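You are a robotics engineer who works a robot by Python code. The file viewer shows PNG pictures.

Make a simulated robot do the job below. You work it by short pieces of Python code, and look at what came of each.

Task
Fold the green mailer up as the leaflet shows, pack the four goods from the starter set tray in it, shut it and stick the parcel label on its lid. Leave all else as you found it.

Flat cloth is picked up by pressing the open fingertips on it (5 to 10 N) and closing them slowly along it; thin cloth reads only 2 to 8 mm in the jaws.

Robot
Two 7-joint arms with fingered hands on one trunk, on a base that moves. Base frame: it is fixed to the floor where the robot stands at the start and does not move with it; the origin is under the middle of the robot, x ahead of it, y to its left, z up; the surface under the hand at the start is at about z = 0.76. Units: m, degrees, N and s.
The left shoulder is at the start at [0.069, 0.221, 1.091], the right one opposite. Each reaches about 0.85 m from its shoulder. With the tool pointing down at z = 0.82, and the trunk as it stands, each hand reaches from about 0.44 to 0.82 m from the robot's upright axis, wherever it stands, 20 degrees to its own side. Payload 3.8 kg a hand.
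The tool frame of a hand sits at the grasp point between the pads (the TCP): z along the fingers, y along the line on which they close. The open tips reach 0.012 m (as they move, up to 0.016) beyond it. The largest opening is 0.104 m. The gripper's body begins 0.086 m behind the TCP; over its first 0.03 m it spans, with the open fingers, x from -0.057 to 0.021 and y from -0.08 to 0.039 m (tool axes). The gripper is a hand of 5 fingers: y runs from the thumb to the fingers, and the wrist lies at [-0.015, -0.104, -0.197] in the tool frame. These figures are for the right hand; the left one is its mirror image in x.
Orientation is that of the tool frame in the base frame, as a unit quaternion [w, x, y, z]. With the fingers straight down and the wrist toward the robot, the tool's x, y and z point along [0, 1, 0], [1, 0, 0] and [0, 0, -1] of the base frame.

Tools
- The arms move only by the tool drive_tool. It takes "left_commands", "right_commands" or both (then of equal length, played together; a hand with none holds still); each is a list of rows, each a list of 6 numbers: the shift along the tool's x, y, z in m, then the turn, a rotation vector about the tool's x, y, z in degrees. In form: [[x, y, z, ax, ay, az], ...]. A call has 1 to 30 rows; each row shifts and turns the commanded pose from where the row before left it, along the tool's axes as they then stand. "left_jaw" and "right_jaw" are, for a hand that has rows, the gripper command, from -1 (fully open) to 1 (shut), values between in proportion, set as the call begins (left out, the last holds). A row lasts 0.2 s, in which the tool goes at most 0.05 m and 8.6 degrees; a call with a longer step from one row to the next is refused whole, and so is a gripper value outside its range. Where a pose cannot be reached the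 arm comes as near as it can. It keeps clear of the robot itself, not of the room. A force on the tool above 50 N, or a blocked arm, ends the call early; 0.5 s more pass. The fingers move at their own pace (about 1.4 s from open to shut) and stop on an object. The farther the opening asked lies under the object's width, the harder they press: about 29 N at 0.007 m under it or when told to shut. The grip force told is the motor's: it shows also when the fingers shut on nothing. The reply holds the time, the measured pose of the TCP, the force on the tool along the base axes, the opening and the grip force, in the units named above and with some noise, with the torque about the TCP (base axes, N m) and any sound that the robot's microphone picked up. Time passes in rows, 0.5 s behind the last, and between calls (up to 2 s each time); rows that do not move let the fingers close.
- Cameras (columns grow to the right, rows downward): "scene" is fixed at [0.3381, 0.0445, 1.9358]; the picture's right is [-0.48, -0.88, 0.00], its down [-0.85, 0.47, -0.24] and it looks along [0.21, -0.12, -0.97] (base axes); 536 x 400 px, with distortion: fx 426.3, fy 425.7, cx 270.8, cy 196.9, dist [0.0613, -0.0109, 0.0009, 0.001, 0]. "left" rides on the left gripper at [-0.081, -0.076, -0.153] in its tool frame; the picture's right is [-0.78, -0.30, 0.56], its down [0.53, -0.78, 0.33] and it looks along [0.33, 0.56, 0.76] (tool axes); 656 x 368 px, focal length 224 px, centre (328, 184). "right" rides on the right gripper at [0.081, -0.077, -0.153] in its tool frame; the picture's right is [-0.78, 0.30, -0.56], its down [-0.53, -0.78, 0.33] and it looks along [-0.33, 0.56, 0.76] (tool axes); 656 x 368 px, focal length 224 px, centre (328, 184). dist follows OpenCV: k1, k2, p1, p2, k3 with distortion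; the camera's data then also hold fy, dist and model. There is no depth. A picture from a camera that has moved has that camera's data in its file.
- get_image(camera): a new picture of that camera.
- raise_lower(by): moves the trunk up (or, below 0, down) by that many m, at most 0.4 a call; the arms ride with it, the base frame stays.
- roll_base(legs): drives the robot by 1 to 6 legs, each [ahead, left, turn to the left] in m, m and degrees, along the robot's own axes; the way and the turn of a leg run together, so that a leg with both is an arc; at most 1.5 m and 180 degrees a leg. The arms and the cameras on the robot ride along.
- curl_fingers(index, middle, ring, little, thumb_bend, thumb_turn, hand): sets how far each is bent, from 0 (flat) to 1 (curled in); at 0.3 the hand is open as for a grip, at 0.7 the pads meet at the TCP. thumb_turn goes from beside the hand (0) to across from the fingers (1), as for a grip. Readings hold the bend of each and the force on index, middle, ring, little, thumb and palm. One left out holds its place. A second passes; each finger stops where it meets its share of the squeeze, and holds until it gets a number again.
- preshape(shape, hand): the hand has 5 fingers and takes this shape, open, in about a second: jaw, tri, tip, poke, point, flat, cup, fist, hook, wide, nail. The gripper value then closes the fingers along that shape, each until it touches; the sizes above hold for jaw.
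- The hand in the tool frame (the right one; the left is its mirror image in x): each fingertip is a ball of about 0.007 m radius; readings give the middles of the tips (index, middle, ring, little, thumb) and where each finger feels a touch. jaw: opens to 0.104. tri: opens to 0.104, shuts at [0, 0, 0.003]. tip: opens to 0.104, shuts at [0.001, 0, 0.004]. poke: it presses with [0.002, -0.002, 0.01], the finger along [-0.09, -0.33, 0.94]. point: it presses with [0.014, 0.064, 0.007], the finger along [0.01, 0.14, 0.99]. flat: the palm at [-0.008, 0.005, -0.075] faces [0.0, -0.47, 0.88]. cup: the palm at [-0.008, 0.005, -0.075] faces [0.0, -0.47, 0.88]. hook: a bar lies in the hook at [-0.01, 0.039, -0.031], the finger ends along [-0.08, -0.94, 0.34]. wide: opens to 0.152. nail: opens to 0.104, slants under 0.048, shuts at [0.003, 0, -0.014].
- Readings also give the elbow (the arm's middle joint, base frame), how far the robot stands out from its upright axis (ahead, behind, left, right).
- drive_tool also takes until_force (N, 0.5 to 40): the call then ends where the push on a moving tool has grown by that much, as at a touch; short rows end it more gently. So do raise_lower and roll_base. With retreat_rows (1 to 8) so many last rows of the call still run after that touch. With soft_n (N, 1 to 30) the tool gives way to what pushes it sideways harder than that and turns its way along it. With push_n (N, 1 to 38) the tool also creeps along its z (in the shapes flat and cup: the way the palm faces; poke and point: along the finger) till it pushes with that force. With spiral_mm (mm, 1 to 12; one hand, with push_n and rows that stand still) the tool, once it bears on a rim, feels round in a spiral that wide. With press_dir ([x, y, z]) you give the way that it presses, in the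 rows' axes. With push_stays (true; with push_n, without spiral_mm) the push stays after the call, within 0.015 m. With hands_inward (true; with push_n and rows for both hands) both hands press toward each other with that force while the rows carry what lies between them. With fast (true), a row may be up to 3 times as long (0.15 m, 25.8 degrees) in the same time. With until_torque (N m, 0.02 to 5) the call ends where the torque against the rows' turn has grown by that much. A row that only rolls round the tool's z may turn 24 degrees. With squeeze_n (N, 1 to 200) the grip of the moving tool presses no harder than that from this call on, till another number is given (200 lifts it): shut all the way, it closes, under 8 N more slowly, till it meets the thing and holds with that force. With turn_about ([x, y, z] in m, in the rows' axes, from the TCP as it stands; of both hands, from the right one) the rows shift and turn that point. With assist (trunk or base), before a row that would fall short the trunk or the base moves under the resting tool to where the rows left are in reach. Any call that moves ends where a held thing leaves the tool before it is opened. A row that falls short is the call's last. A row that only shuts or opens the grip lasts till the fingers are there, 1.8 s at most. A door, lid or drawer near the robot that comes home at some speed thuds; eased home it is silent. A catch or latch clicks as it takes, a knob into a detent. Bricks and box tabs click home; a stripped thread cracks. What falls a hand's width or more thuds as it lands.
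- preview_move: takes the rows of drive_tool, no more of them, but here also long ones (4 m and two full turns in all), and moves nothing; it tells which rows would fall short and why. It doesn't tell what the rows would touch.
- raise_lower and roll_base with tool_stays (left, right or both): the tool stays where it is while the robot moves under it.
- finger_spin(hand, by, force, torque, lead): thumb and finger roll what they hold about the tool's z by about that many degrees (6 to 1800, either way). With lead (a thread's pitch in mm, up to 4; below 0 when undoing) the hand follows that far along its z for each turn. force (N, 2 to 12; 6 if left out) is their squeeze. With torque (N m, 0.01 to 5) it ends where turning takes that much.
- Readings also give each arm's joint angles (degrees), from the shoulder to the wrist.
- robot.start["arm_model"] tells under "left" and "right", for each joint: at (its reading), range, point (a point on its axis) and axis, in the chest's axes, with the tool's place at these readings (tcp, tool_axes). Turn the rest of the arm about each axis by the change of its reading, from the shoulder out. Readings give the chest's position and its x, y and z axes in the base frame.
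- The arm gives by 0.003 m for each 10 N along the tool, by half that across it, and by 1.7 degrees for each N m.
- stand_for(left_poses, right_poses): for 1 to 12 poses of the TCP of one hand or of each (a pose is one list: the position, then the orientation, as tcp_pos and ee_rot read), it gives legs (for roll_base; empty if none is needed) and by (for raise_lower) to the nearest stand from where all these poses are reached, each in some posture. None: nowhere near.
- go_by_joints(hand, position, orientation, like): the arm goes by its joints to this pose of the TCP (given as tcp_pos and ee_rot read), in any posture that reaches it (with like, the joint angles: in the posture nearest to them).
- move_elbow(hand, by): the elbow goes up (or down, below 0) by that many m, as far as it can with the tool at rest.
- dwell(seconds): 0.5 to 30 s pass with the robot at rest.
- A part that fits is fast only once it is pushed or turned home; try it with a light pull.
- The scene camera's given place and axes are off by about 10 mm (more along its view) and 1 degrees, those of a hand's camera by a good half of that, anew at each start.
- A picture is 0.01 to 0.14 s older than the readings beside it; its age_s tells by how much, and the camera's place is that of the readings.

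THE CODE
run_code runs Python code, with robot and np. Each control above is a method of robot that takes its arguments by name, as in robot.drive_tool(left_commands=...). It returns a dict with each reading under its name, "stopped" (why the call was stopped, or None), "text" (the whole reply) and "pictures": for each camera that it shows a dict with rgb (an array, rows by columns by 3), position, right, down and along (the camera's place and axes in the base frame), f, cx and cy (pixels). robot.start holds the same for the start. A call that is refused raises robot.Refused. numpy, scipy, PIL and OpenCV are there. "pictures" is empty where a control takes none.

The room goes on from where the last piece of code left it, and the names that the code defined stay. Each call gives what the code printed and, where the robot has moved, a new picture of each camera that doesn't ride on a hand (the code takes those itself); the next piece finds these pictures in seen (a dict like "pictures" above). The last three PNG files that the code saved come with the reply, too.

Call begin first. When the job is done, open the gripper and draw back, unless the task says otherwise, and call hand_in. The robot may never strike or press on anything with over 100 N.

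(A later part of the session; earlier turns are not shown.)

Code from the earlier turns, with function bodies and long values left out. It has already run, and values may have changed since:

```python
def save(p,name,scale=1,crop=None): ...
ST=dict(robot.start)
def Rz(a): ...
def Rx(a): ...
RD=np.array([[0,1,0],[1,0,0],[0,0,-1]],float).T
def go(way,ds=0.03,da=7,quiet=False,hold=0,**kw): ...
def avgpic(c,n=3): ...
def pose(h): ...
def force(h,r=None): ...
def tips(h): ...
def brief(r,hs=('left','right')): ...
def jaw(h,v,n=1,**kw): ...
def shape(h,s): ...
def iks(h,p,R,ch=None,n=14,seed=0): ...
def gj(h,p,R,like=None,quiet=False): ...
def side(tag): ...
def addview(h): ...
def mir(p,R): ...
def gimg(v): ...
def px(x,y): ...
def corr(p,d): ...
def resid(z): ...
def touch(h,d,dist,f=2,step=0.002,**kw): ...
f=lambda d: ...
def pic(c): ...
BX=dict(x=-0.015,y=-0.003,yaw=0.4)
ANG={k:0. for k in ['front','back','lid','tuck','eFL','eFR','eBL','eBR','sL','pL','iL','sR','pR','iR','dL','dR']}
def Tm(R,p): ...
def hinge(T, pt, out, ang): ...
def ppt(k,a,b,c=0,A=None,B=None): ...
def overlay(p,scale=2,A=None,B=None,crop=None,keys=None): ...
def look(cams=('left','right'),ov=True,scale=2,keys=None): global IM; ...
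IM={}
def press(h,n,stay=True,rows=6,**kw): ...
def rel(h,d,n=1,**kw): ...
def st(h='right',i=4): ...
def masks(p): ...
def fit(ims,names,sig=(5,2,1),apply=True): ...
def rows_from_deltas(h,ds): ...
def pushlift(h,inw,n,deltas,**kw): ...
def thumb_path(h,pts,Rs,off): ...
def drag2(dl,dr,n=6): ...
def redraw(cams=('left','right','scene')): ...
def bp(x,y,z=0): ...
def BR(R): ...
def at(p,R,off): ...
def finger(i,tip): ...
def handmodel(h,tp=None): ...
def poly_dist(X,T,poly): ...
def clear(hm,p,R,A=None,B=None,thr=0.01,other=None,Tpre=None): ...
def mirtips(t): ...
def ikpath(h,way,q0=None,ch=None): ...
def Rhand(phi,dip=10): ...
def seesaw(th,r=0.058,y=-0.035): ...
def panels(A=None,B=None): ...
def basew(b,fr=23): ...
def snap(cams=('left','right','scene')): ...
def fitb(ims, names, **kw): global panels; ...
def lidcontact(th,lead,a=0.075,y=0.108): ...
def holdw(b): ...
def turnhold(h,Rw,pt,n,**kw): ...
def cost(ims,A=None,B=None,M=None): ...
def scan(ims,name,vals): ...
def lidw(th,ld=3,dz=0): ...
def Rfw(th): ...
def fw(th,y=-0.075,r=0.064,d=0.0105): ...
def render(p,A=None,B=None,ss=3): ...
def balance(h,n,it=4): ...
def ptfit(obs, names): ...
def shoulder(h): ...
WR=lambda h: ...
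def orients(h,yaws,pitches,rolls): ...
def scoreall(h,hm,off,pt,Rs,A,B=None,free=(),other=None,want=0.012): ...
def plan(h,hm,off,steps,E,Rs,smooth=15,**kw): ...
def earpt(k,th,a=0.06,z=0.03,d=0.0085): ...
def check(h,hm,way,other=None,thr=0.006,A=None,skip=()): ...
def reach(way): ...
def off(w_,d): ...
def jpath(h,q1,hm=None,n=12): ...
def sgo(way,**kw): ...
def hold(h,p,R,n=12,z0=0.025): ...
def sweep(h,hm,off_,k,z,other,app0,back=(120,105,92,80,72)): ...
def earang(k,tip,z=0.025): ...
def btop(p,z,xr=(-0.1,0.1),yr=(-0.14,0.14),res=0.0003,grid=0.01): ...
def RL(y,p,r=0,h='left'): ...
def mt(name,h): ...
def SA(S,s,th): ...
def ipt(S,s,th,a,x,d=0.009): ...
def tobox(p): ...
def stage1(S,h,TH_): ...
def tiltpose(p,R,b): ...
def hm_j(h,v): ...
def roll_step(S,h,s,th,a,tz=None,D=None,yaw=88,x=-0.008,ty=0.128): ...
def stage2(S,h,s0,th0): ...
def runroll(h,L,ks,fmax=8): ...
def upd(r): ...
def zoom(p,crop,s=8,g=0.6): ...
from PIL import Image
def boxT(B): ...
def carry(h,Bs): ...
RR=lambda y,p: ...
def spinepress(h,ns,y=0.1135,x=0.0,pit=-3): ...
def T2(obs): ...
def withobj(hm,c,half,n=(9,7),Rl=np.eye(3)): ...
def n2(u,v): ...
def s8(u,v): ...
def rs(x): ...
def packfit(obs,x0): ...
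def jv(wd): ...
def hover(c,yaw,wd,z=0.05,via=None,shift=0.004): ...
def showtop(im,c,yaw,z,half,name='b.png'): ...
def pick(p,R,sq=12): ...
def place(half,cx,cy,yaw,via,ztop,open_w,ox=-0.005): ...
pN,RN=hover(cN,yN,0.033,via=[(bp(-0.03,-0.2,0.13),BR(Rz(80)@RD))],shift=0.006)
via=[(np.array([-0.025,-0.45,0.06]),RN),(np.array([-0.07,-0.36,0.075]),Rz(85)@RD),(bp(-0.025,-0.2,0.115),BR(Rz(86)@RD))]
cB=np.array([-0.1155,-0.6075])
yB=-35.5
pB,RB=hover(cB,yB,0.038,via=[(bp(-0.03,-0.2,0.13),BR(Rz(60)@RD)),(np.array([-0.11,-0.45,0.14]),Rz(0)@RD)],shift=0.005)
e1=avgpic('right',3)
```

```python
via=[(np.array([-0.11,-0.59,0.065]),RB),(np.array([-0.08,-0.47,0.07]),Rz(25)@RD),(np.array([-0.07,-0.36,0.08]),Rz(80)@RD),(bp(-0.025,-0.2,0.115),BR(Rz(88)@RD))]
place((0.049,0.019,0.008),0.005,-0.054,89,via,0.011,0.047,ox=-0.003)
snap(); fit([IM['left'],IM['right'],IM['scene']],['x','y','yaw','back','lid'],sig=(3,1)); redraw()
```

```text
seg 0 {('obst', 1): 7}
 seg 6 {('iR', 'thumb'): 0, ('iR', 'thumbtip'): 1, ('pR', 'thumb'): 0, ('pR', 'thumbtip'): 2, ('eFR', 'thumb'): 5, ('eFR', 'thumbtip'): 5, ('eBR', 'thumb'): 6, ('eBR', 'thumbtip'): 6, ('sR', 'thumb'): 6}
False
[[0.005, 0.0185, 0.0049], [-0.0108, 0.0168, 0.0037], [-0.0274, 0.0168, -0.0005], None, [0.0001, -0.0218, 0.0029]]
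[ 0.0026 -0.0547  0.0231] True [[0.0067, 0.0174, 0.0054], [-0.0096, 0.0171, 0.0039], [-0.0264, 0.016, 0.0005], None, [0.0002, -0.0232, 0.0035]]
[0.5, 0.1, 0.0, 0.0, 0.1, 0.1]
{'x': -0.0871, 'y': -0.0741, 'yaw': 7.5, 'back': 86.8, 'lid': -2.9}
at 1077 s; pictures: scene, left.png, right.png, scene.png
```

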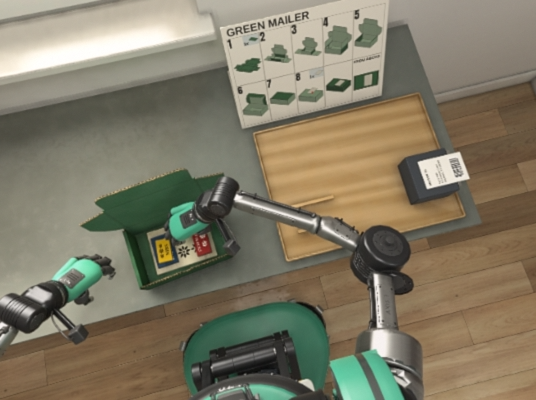

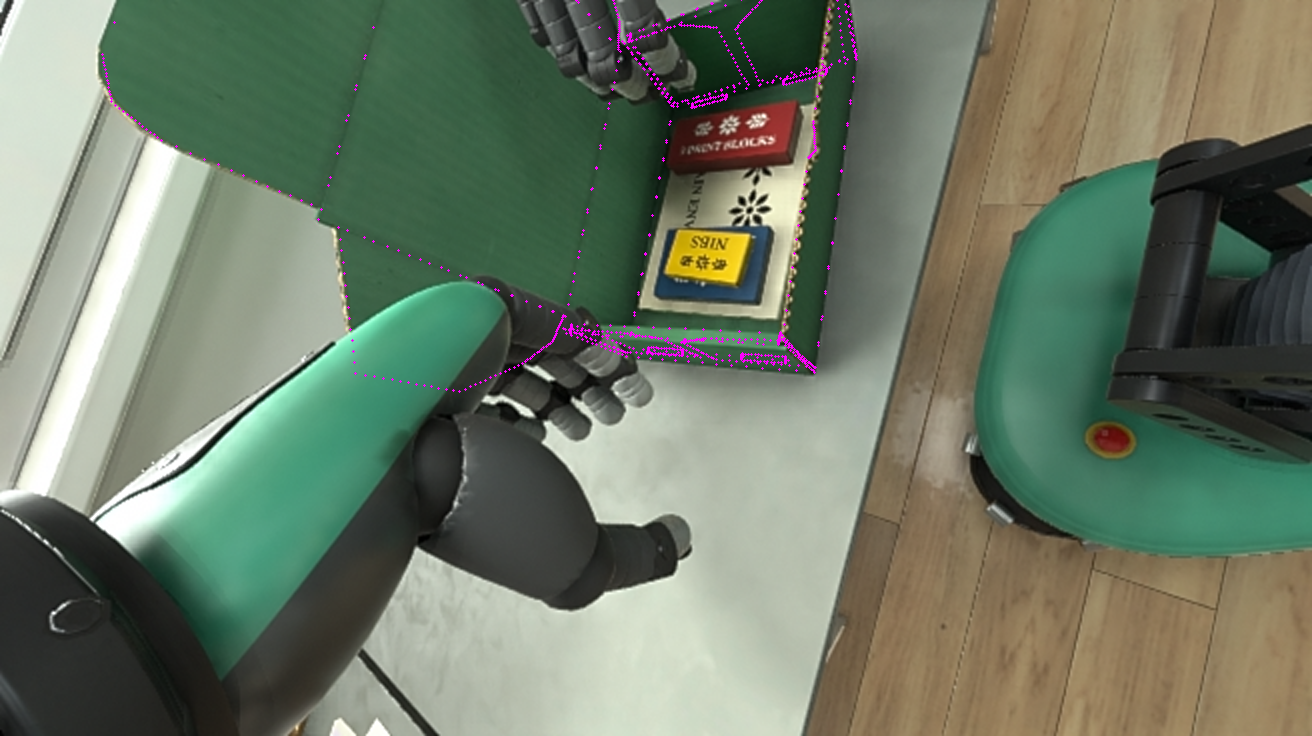

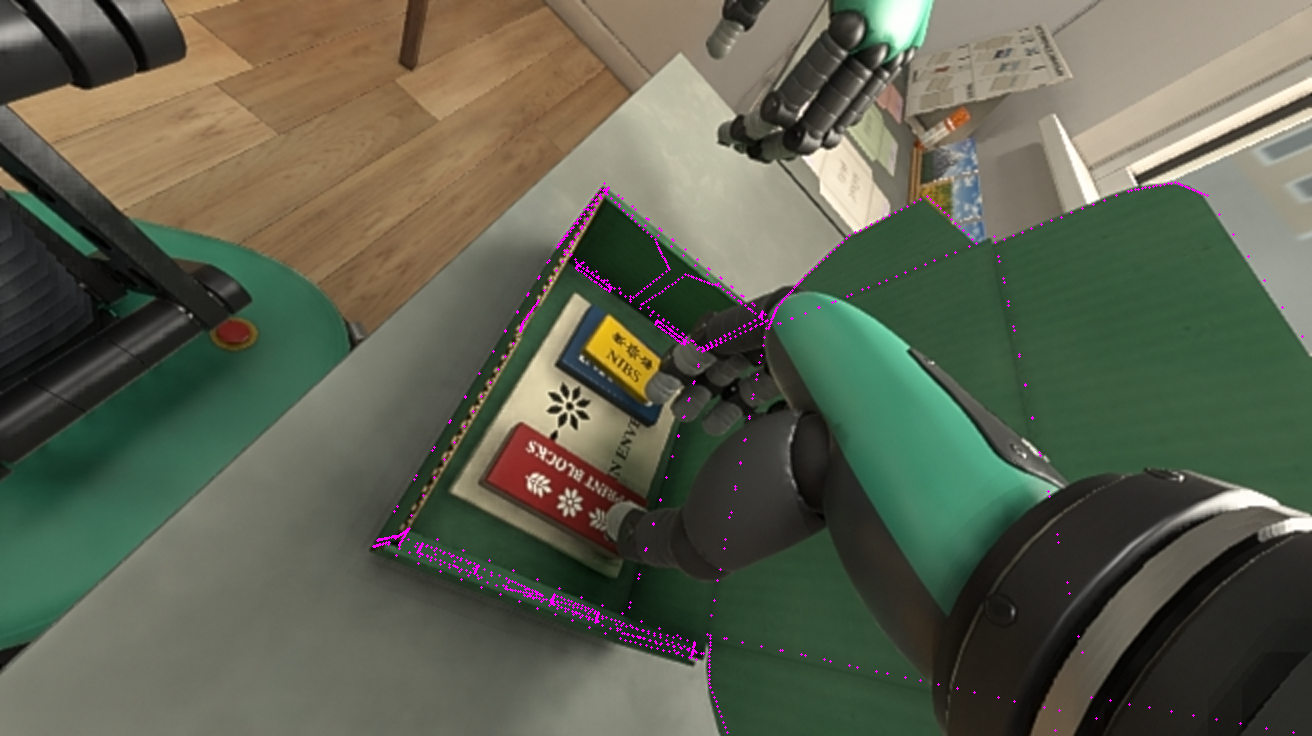

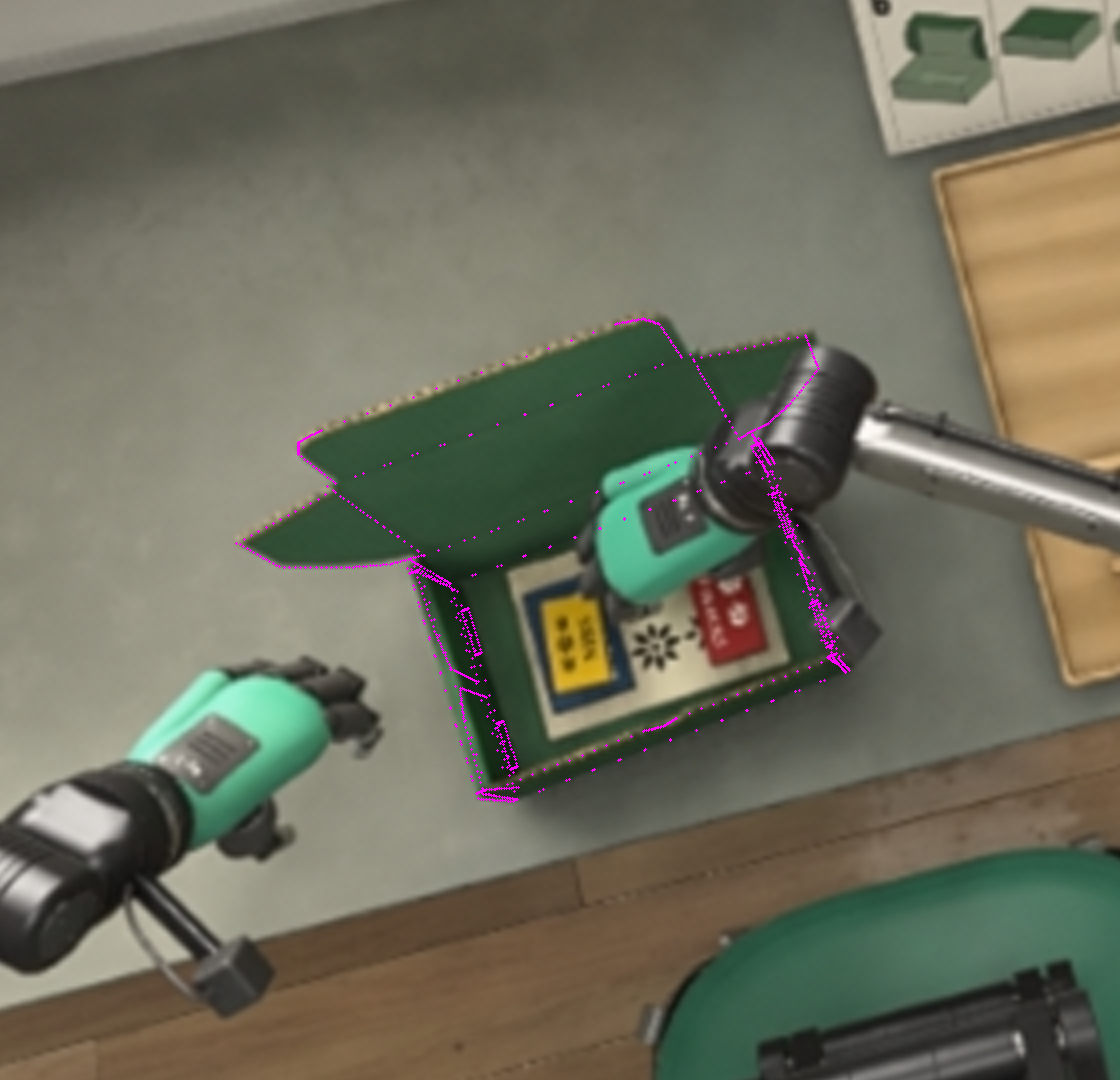

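```python
FT=(np.array(ST['right_fingertips'][1])+np.array(ST['right_fingertips'][0]))/2
w=[at(bp(0,-0.116,0.118),RR(90,-8),FT)]
print(check('right',handmodel('right'),w)); sgo({'right':w},ds=0.015,quiet=True,hold=1)
def spinepress(h,ns,y=0.1135,x=0.0,pit=-3):
    sg=1 if h=='left' else -1
    FT=(np.array(ST[h+'_fingertips'][1])+np.array(ST[h+'_fingertips'][0]))/2
    Rq=RL(90,pit,0,h)
    sgo({h:[at(bp(x,sg*y,0.095),Rq,FT)]},ds=0.01,quiet=True,hold=1)
    r=touch(h,[0,0,-1],0.016,2,0.001)
    for n in ns:
        if tobox(tips(h)[1])[2]<0.0835: print('sliding off'); break
        r=press(h,n,stay=False,rows=4); print(n,force(h).round(1),tobox(tips(h)[1]).round(4),ST[h+'_finger forces'],ST[h+'_touch'][:2] if ST.get(h+'_touch') else None)
    rel(h,[0,0,0.012],4); rel(h,[0,0,0.012],1)
spinepress('right',(5,10,17),y=0.116,pit=-8)
FT=(np.array(ST['left_fingertips'][1])+np.array(ST['left_fingertips'][0]))/2
w=[at(bp(0,0.1155,0.12),RL(90,-8),FT)]
print(check('left',handmodel('left'),w,(handmodel('right'),*pose('right')))); sgo({'left':w},ds=0.015,quiet=True,hold=1)
spinepress('left',(5,10),y=0.1155,pit=-8)
```

```text
True
5 [-0.4 -0.2  4.3] [ 0.0088 -0.113   0.0852] [0.3, 4.1, 0.1, 0.0, 0.0, 0.0] [[0.006, 0.0292, 0.0101], [-0.0108, 0.0279, 0.0102]]
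10 [-0.9 -1.4  8.1] [ 0.0093 -0.1122  0.0845] [0.6, 7.8, 0.0, 0.0, 0.0, 0.0] [[0.0055, 0.0276, 0.0109], [-0.0111, 0.0284, 0.0098]]
17 [-0.2 -2.5 16.4] [ 0.0099 -0.1105  0.0845] [1.0, 15.0, 0.0, 0.1, 0.0, 0.0] [[0.007, 0.0269, 0.0094], [-0.0108, 0.0271, 0.0084]]
True
5 [-1.1 -0.9  3.8] [0.0073 0.1149 0.0853] [2.9, 0.4, 0.0, 0.0, 0.0, 0.0] [[-0.0083, 0.0323, 0.0108], [0.0072, 0.0305, 0.0113]]
10 [-1.5  0.3  9.8] [0.0084 0.1163 0.0851] [9.6, 0.3, 0.0, 0.1, 0.1, 0.0] [[-0.0099, 0.0324, 0.0116], None]
at 1098 s; pictures: scene
```

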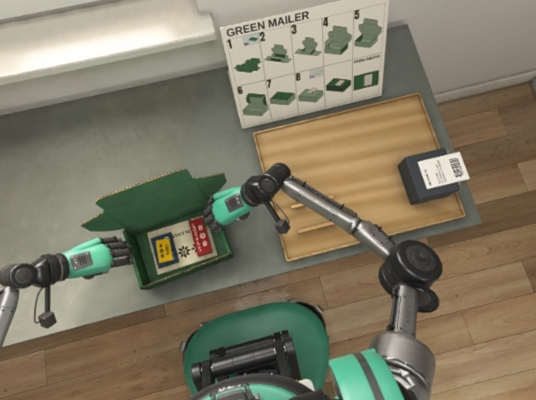

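```python
rel('left',[-0.02,0.05,0.03],3); rel('right',[-0.01,0,0.02],2)
shape('left','point'); jaw('right',0.88,n=3)
upd(robot.dwell(seconds=0.5))
hmL=handmodel('left'); PT=np.array(ST['left_fingertips'][0]); hmR=handmodel('right'); print(ST['left_fingertips'],ST['right_fingertips'])
snap(); fit([IM['left'],IM['right'],IM['scene']],['x','y','yaw','back','lid'],sig=(3,1))
Image.fromarray(btop(IM['scene'],0.024)).save('a.png')
GOODS=[(np.array([-0.041,0.014,0.0]),np.array([0.047,0.07,0.0235])),(np.array([-0.027,0.026,0]),np.array([0.031,0.062,0.036])),(np.array([-0.045,-0.074,0]),np.array([0.055,-0.034,0.027]))]
def gclear(hm,p,R):
    X=(hm[0]@R.T+p-[BX['x'],BX['y'],0])@Rz(BX['yaw'])
    return [int(1000*(np.linalg.norm(np.maximum(np.maximum(lo-X,X-hi),0),axis=1)-hm[1]).min()) for lo,hi in GOODS]
for pit in (-10,-5,0,8):
  for y in (-0.008,-0.012):
    R=RR(87,pit); p=bp(0.01,y,0.023)
    print(pit,y,gclear(hmR,p,R),[c for c in clear(hmR,p,R,thr=0.025) if c[1] not in('base','table')][:4])
```

```text
[[-0.0136, 0.0636, 0.0005], [0.0097, -0.007, -0.057], [0.0248, -0.0097, -0.0629], [0.0378, -0.0093, -0.0673], [-0.0166, 0.0308, -0.0273]] [[0.0063, 0.0107, 0.0036], [-0.0107, 0.0102, 0.0035], [-0.0286, 0.0108, -0.0001], [-0.0419, 0.014, -0.013], [-0.0003, -0.0112, 0.0029]]
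{'x': -0.0853, 'y': -0.076, 'yaw': 7.6, 'back': 87.5, 'lid': -3.1}
-10 -0.008 [1, 6, -4] [(16, 'lid', 'palm'), (18, 'back', 'little'), (18, 'back', 'littletip'), (18, 'lid', 'little')]
-10 -0.012 [4, 10, -8] [(16, 'lid', 'palm'), (18, 'back', 'little'), (18, 'back', 'littletip'), (18, 'lid', 'little')]
-5 -0.008 [0, 4, -3] [(15, 'lid', 'palm'), (18, 'back', 'little'), (18, 'back', 'littletip'), (18, 'lid', 'little')]
-5 -0.012 [3, 8, -6] [(15, 'lid', 'palm'), (18, 'back', 'little'), (18, 'back', 'littletip'), (18, 'lid', 'little')]
0 -0.008 [-1, 2, -2] [(15, 'lid', 'palm'), (17, 'back', 'little'), (17, 'lid', 'little'), (18, 'back', 'littletip')]
0 -0.012 [2, 6, -4] [(15, 'lid', 'palm'), (17, 'back', 'little'), (17, 'lid', 'little'), (18, 'back', 'littletip')]
8 -0.008 [-1, 0, 0] [(14, 'lid', 'palm'), (17, 'back', 'little'), (17, 'back', 'littletip'), (17, 'lid', 'little')]
8 -0.012 [0, 2, -1] [(14, 'lid', 'palm'), (17, 'back', 'little'), (17, 'back', 'littletip'), (17, 'lid', 'little')]
at 1104 s; pictures: scene, a.png
```

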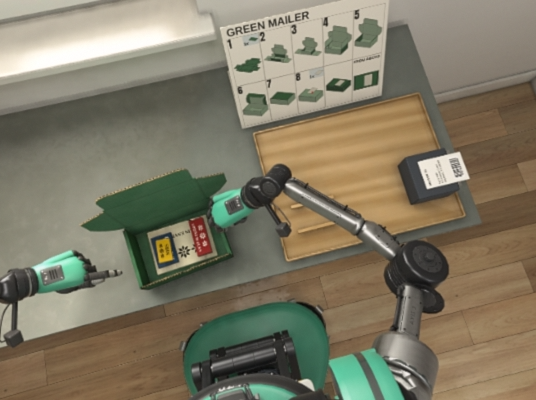

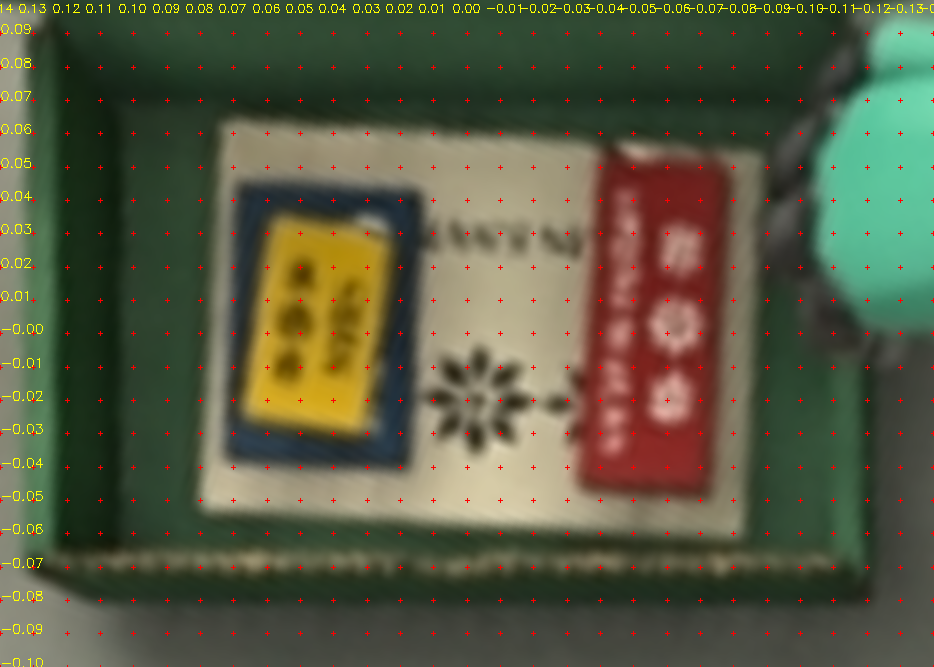

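```python
RH=RR(87,6); pH=bp(0.008,-0.055,0.039)
print([c for c in clear(hmR,pH,RH,thr=0.025) if c[1] not in('base','table')][:6])
w=[(bp(-0.01,-0.06,0.125),RH),(pH+[0,0,0.015],RH)]
assert check('right',hmR,w) and reach({'right':w})
go({'right':w[:1]},ds=0.02,quiet=True,hold=1); go({'right':w[1:]},ds=0.012,quiet=True,hold=1)
r=touch('right',[0,0,-1],0.024,2.5,0.0015); r=press('right',16); brief(ST,['right']); print(tobox(pose('right')[0]))
oth=(handmodel('right'),*pose('right'))
H0=np.array([np.cross([1,0,0],[0,-1,0]),[1,0,0],[0,-1,0]],float).T   # left handshake
def hs(h,psi,dip,tw):
    R=Rz(psi)@Rx(dip)@H0@Rz(tw)
    if h=='right': M=np.diag([1,-1,1.]); R=M@R@np.diag([-1,1,1.])
    return BR(R)
def hsset(h,P,D,T):
    E=np.array([(a,b,c) for a in P for b in D for c in T],float); return E,np.array([hs(h,*e) for e in E])
print(hs('left',0,30,0).round(2),np.linalg.det(hs('right',10,30,20)))
def dpt(S,ph,lid,a=0.043,b=0.065,d=0.0085):
    sg=1 if S=='L' else -1
    return ppt('d'+S,a,-sg*b,-d,A={'d'+S:ph,'lid':lid})
PH=[(-20,-3,0.044),(0,-3,0.044),(20,3,0.044),(40,4,0.043),(60,4,0.042),(80,1,0.042),(97,-2,0.043),(112,-4,0.045),(124,-5,0.047)]
for ph,l,a in PH: print(ph,tobox(dpt('L',ph,l,a)).round(3))
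E,Rs=hsset('left',range(-30,91,15),range(-15,61,15),range(-90,91,22))
way=plan('left',hmL,PT,[(dpt('L',ph,l,a),{'dL':max(ph,0),'lid':l}) for ph,l,a in PH],E,Rs,free=[('dL','indextip')],other=oth)
```

```text
[(15, 'iR', 'thumb'), (15, 'pR', 'thumb'), (17, 'lid', 'palm'), (20, 'back', 'little'), (20, 'back', 'littletip'), (20, 'lid', 'little')]
right p [-0.0699 -0.125   0.0392] F [-0.2  1.2 17.9] w 0.0042 g 0.0 ff [15.3, 2.9, 0.1, 0.0, 0.1, 0.0] j [58, 19, -74, 77, 79, -60, -47]
[ 0.0088 -0.0506  0.0392]
[[-0.07  0.99  0.11]
 [ 0.5   0.13 -0.86]
 [-0.87  0.   -0.5 ]] 0.9999999999999998
-20 [0.109 0.144 0.139]
0 [0.095 0.15  0.141]
20 [0.073 0.15  0.142]
40 [0.057 0.144 0.141]
60 [0.046 0.134 0.141]
80 [0.042 0.122 0.143]
97 [0.042 0.109 0.145]
112 [0.043 0.097 0.146]
124 [0.045 0.087 0.147]
[0, 30, -2]:2 [-15, 30, -2]:0 [-15, 30, -2]:7 [-15, 30, -2]:10 [0, 30, -2]:10 [0, 30, -2]:12 [0, 30, -2]:12 [0, 30, -2]:12 [0, 30, -2]:12 cost 24.3
at 1111 s; pictures: scene
```

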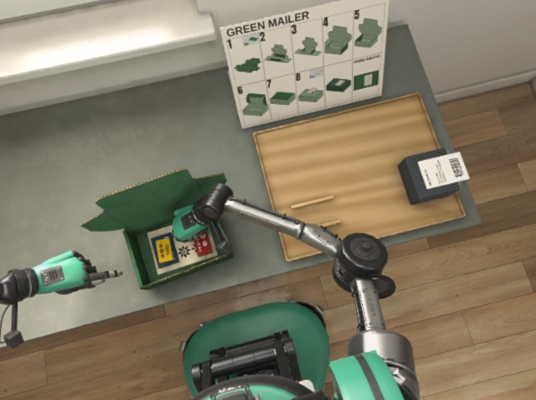

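```python
for w,(ph,l,a) in list(zip(way,PH))[:3]: print(ph,clear(hmL,*w,A={'dL':max(ph,0),'lid':l},thr=0.012,other=oth))
PH=[(-18,-3,0.052),(0,-3,0.052),(20,3,0.051),(40,4,0.049),(60,4,0.047),(80,1,0.046),(97,-2,0.046),(112,-4,0.048),(124,-5,0.050)]
E,Rs=hsset('left',range(-20,61,10),range(0,51,10),range(-30,31,15))
way=plan('left',hmL,PT,[(dpt('L',ph,l,a,0.075),{'dL':max(ph,0),'lid':l}) for ph,l,a in PH],E,Rs,free=[('dL','indextip')],other=oth)
for w,(ph,l,a) in list(zip(way,PH)): print(ph,clear(hmL,*w,A={'dL':max(ph,0),'lid':l},thr=0.012,other=oth))
app=[off(way[0],[-0.05,0.10,0.02]),off(way[0],[0.0,0.085,0.0]),off(way[0],[0.004,0.03,0]),way[0]]
print(check('left',hmL,app,oth),reach({'left':app+way[1:]}))
```

```text
-20 [(2, 'dL', 'thumbtip'), (6, 'dL', 'index')]
0 [(1, 'dL', 'index'), (1, 'dL', 'indextip')]
20 [(1, 'dL', 'indextip'), (7, 'dL', 'index'), (8, 'dL', 'thumbtip')]
[10, 40, 0]:4 [-20, 40, -15]:1 [-20, 40, -15]:7 [-20, 40, -15]:9 [-10, 40, -15]:10 [0, 40, -15]:12 [0, 40, -15]:12 [0, 40, -15]:12 [0, 40, -15]:12 cost 19.0
-18 [(4, 'dL', 'index'), (4, 'dL', 'thumbtip'), (11, 'dL', 'indextip')]
0 [(1, 'dL', 'indextip'), (2, 'dL', 'index')]
20 [(1, 'dL', 'indextip'), (7, 'dL', 'index'), (9, 'dL', 'thumbtip')]
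40 [(1, 'dL', 'indextip'), (9, 'dL', 'thumbtip'), (11, 'dL', 'index')]
60 [(1, 'dL', 'indextip'), (10, 'dL', 'thumbtip')]
80 [(1, 'dL', 'indextip')]
97 [(1, 'dL', 'indextip')]
112 [(1, 'dL', 'indextip')]
124 [(1, 'dL', 'indextip')]
 seg 3 {('dL', 'thumbtip'): 4, ('dL', 'index'): 4}
False True
at 1111 s; pictures: scene
```

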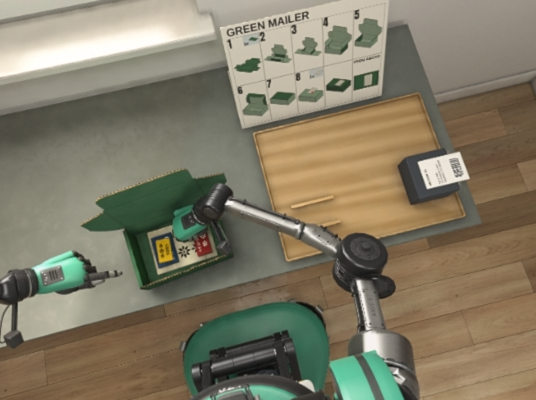

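```python
way[0]=at(dpt('L',-10,-3,0.052,0.075),hs('left',-12,40,-15),PT)
app=[off(way[0],[-0.05,0.10,0.02]),off(way[0],[0.0,0.075,0.0]),off(way[0],[0.002,0.03,0]),way[0]]
print(check('left',hmL,app,oth)); assert reach({'left':app+way[1:]})
go({'left':app[:2]},ds=0.02,da=5,quiet=True,hold=1)
r=go({'left':app[2:]},ds=0.006,quiet=True,until_force=2.5); st('left',0); assert not r['stopped']
for w in way[1:5]:
    r=go({'left':[w]},ds=0.006,da=4,quiet=True); st('left',0)
ANG.update(dL=60,lid=4)
snap(); redraw()
```

```text
seg 3 {('dL', 'thumbtip'): 5}
False
left tip [-0.0031  0.0929  0.1484] F [0.5 0.2 0.2] ff [0.0, 0.2, 0.0, 0.1, 0.1, 0.1] touch None 
left tip [-0.011   0.0928  0.1509] F [1.6 0.8 0.6] ff [0.6, 0.0, 0.1, 0.0, 0.1, 0.0] touch [[-0.0138, 0.0577, 0.0004], None, None, None, None] 
left tip [-0.0382  0.0915  0.1538] F [ 0.6 -0.8 -0.4] ff [1.3, 0.1, 0.0, 0.0, 0.1, 0.0] touch [[-0.0144, 0.0572, 0.0023], None, None, None, None] 
left tip [-0.0503  0.0802  0.1511] F [2.1 2.8 0.4] ff [3.1, 0.0, 0.1, 0.1, 0.0, 0.0] touch [[-0.0138, 0.0595, 0.0035], None, None, None, None] 
left tip [-0.0609  0.0677  0.1513] F [-0.3  4.6  0.3] ff [5.9, 0.0, 0.1, 0.0, 2.1, 0.0] touch [[-0.0152, 0.0618, 0.0019], None, None, None, [-0.0203, 0.0351, -0.0205]]
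at 1126 s; pictures: scene, left.png, right.png, scene.png
```

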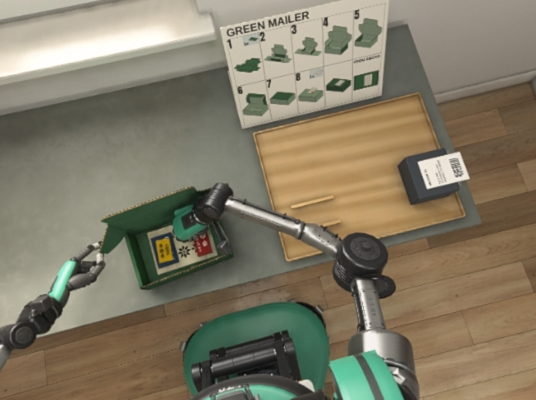

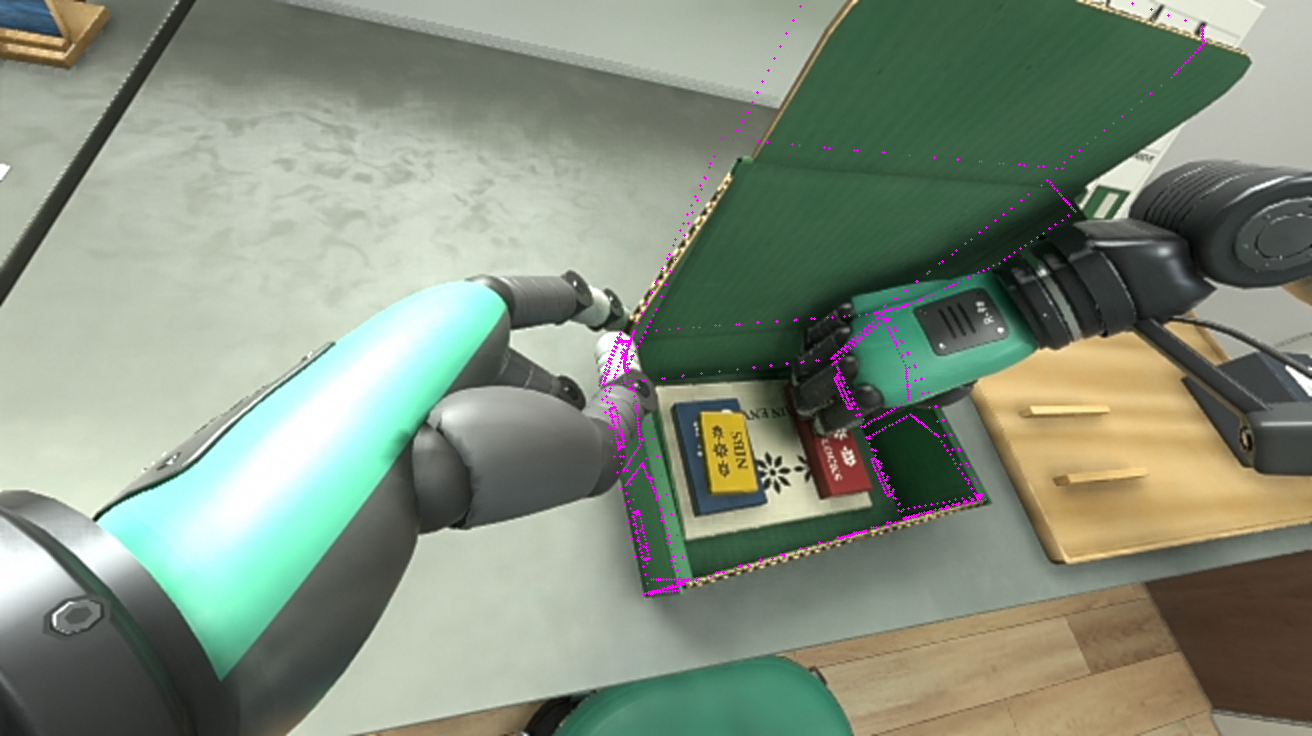

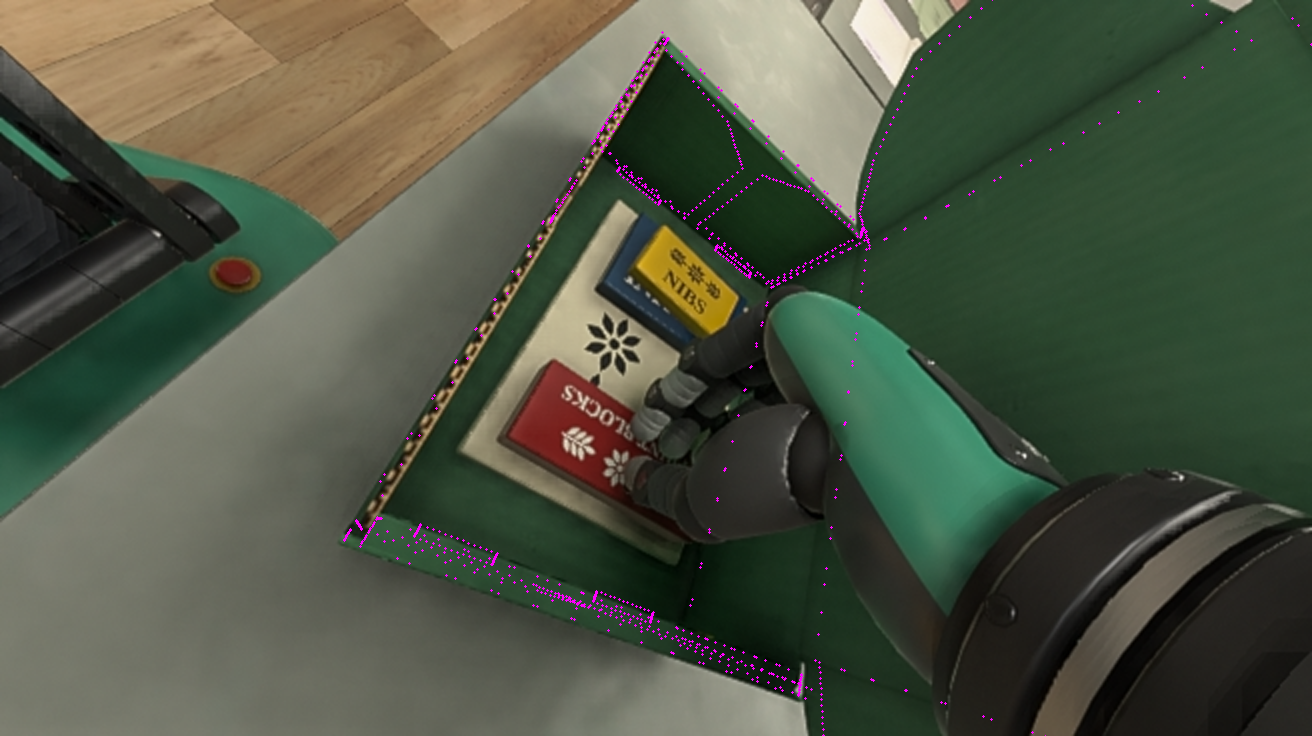

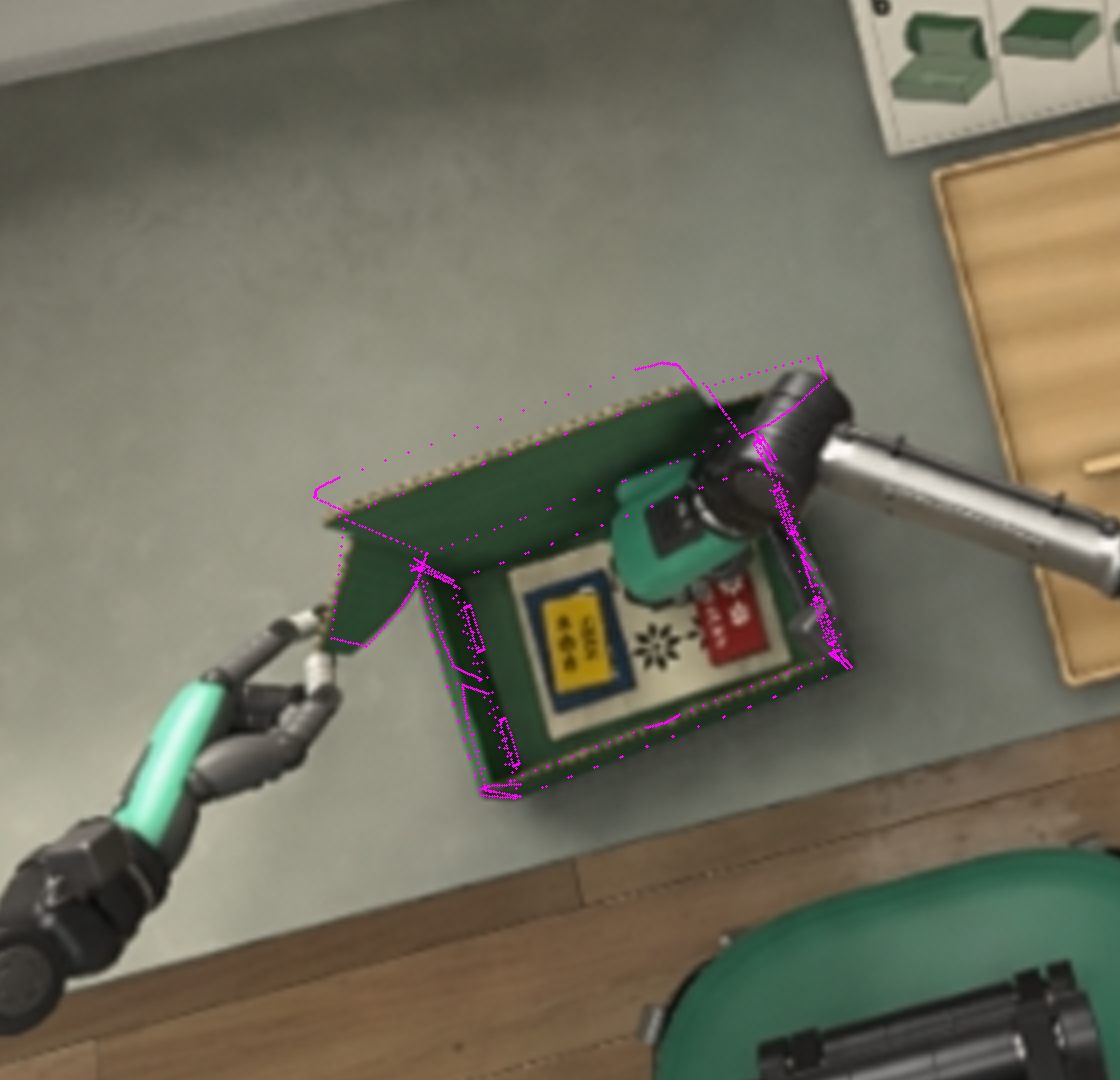

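```python
ANG.update(lid=7,dL=52)
fit([IM['left'],IM['right'],IM['scene']],['back','lid','dL','tuck'],sig=(4,2,1)); redraw(('left','scene'))
p,R=pose('left'); T=panels()['dL'][0]; Ti=np.linalg.inv(T)
for t in (ST['left_touch'][0],ST['left_touch'][4],ST['left_fingertips'][0],ST['left_fingertips'][4]):
    X=p+R@np.array(t); print(tobox(X).round(4),(Ti@np.r_[X,1])[:3].round(4))
print(ST['left_fingertips'][0],PT,ST['right_finger forces'],force('right'))
```

```text
{'back': 93.0, 'lid': 2.7, 'dL': 45.1, 'tuck': -3.3}
[0.0408 0.1356 0.1516] [ 0.0383 -0.0778 -0.0036]
[0.0183 0.1491 0.1751] [ 0.0621 -0.1034  0.0011]
[0.0431 0.1392 0.1513] [ 0.0392 -0.0773 -0.0077]
[0.0142 0.1543 0.1776] [ 0.0685 -0.1064  0.    ]
[-0.013, 0.0641, -0.0009] [-0.0136  0.0636  0.0005] [14.8, 0.0, 0.0, 0.1, 0.1, 0.0] [-0.5733 -1.3861 14.2   ]
at 1126 s; pictures: left.png, scene.png
```

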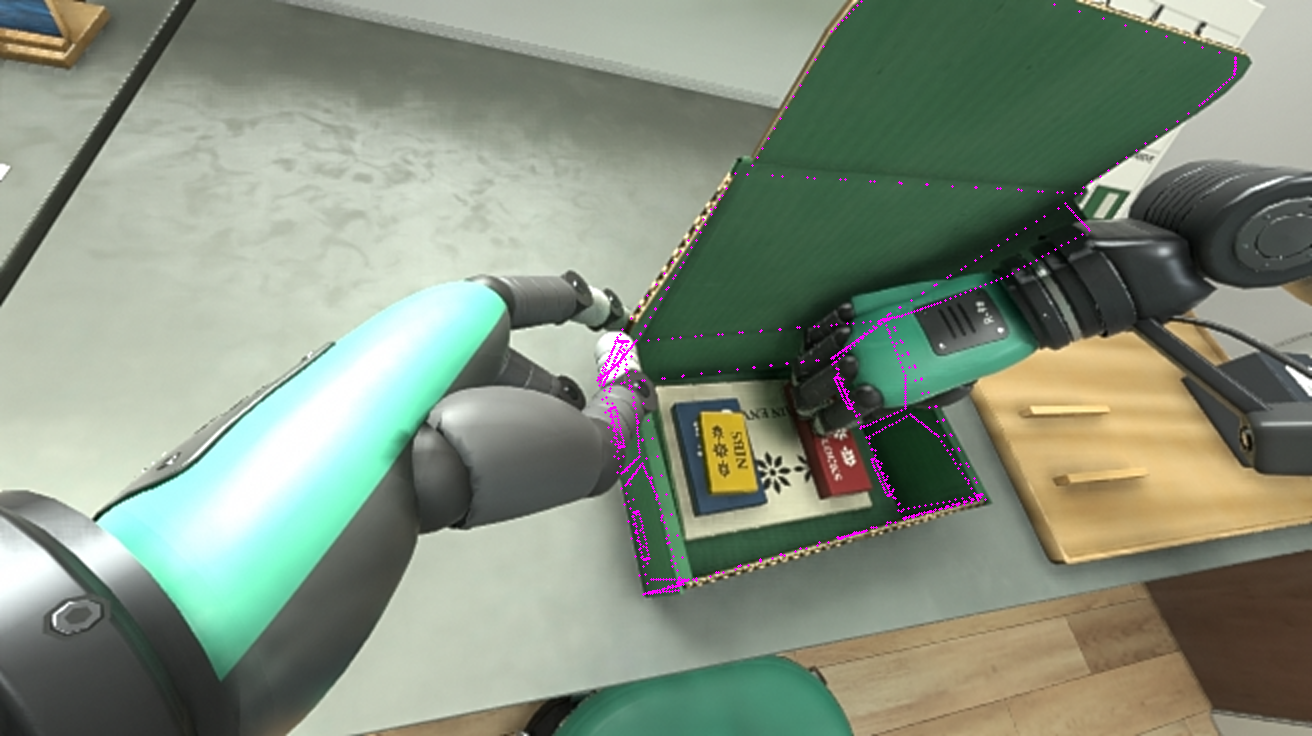

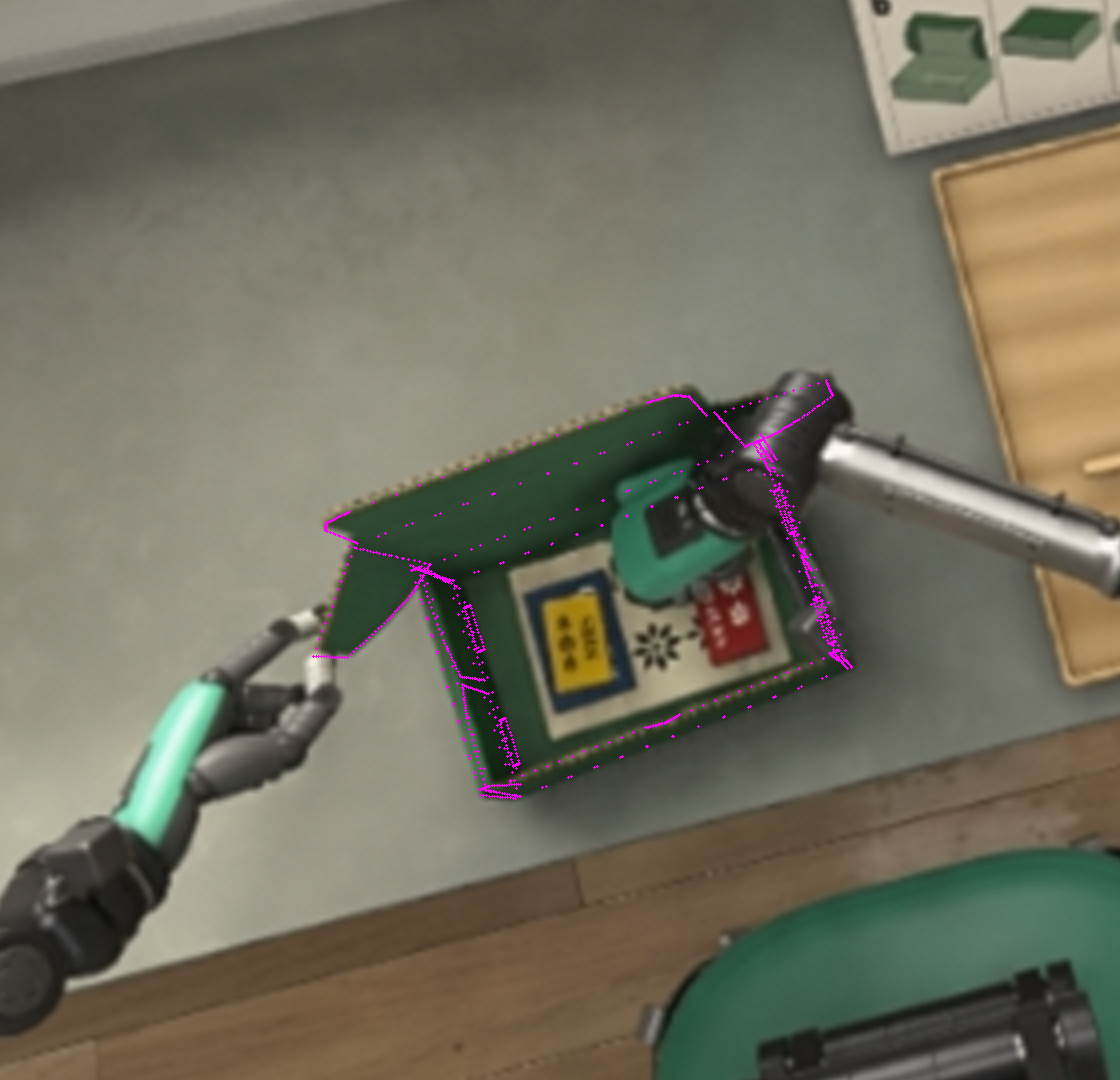

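```python
ANG.update(back=92,lid=3.5,tuck=0,dL=45)
PH2=[(46,3.5,0.051,-15),(60,3.5,0.051,-18),(75,2.5,0.050,-15),(90,0,0.049,-8)]
w2=[at(dpt('L',ph,l,a,0.076),hs('left',ps,40,-15),PT) for ph,l,a,ps in PH2]
for w,(ph,l,a,ps) in zip(w2,PH2): print(ph,clear(hmL,*w,A={'dL':ph,'lid':l},thr=0.012,other=oth))
assert reach({'left':w2})
for w in w2:
    r=go({'left':[w]},ds=0.005,da=4,quiet=True); st('left',0)
    if ST['left_finger forces'][0]>7: break
ANG.update(dL=88,lid=0)
snap(); fit([IM['left'],IM['right'],IM['scene']],['back','lid','dL'],sig=(4,2,1)); redraw(('left','scene'))
```

```text
46 [(1, 'dL', 'indextip'), (11, 'dL', 'index'), (11, 'dL', 'thumbtip')]
60 [(1, 'dL', 'indextip')]
75 [(1, 'dL', 'indextip')]
90 [(1, 'dL', 'indextip')]
left tip [-0.0738  0.0711  0.1497] F [ 2.3  0.5 -0.3] ff [2.1, 0.0, 0.1, 0.0, 0.1, 0.0] touch [[-0.0167, 0.0553, 0.0058], None, None, None, None] 
left tip [-0.0789  0.0642  0.1486] F [0.9 1.5 0.3] ff [1.7, 0.1, 0.0, 0.0, 0.0, 0.1] touch [[-0.0154, 0.0595, 0.004], None, None, None, None] 
left tip [-0.082   0.0542  0.1503] F [ 0.6  2.2 -0.4] ff [2.3, 0.0, 0.0, 0.0, 0.0, 0.0] touch [[-0.0175, 0.0625, 0.0046], None, None, None, None] 
left tip [-0.0778  0.041   0.1493] F [-0.3  2.9  1.7] ff [2.3, 0.0, 0.1, 0.0, 0.0, 0.0] touch [[-0.0177, 0.0667, 0.0061], None, None, None, None] 
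{'back': 93.5, 'lid': 0.1, 'dL': 94.4}
at 1132 s; pictures: scene, left.png, scene.png
```

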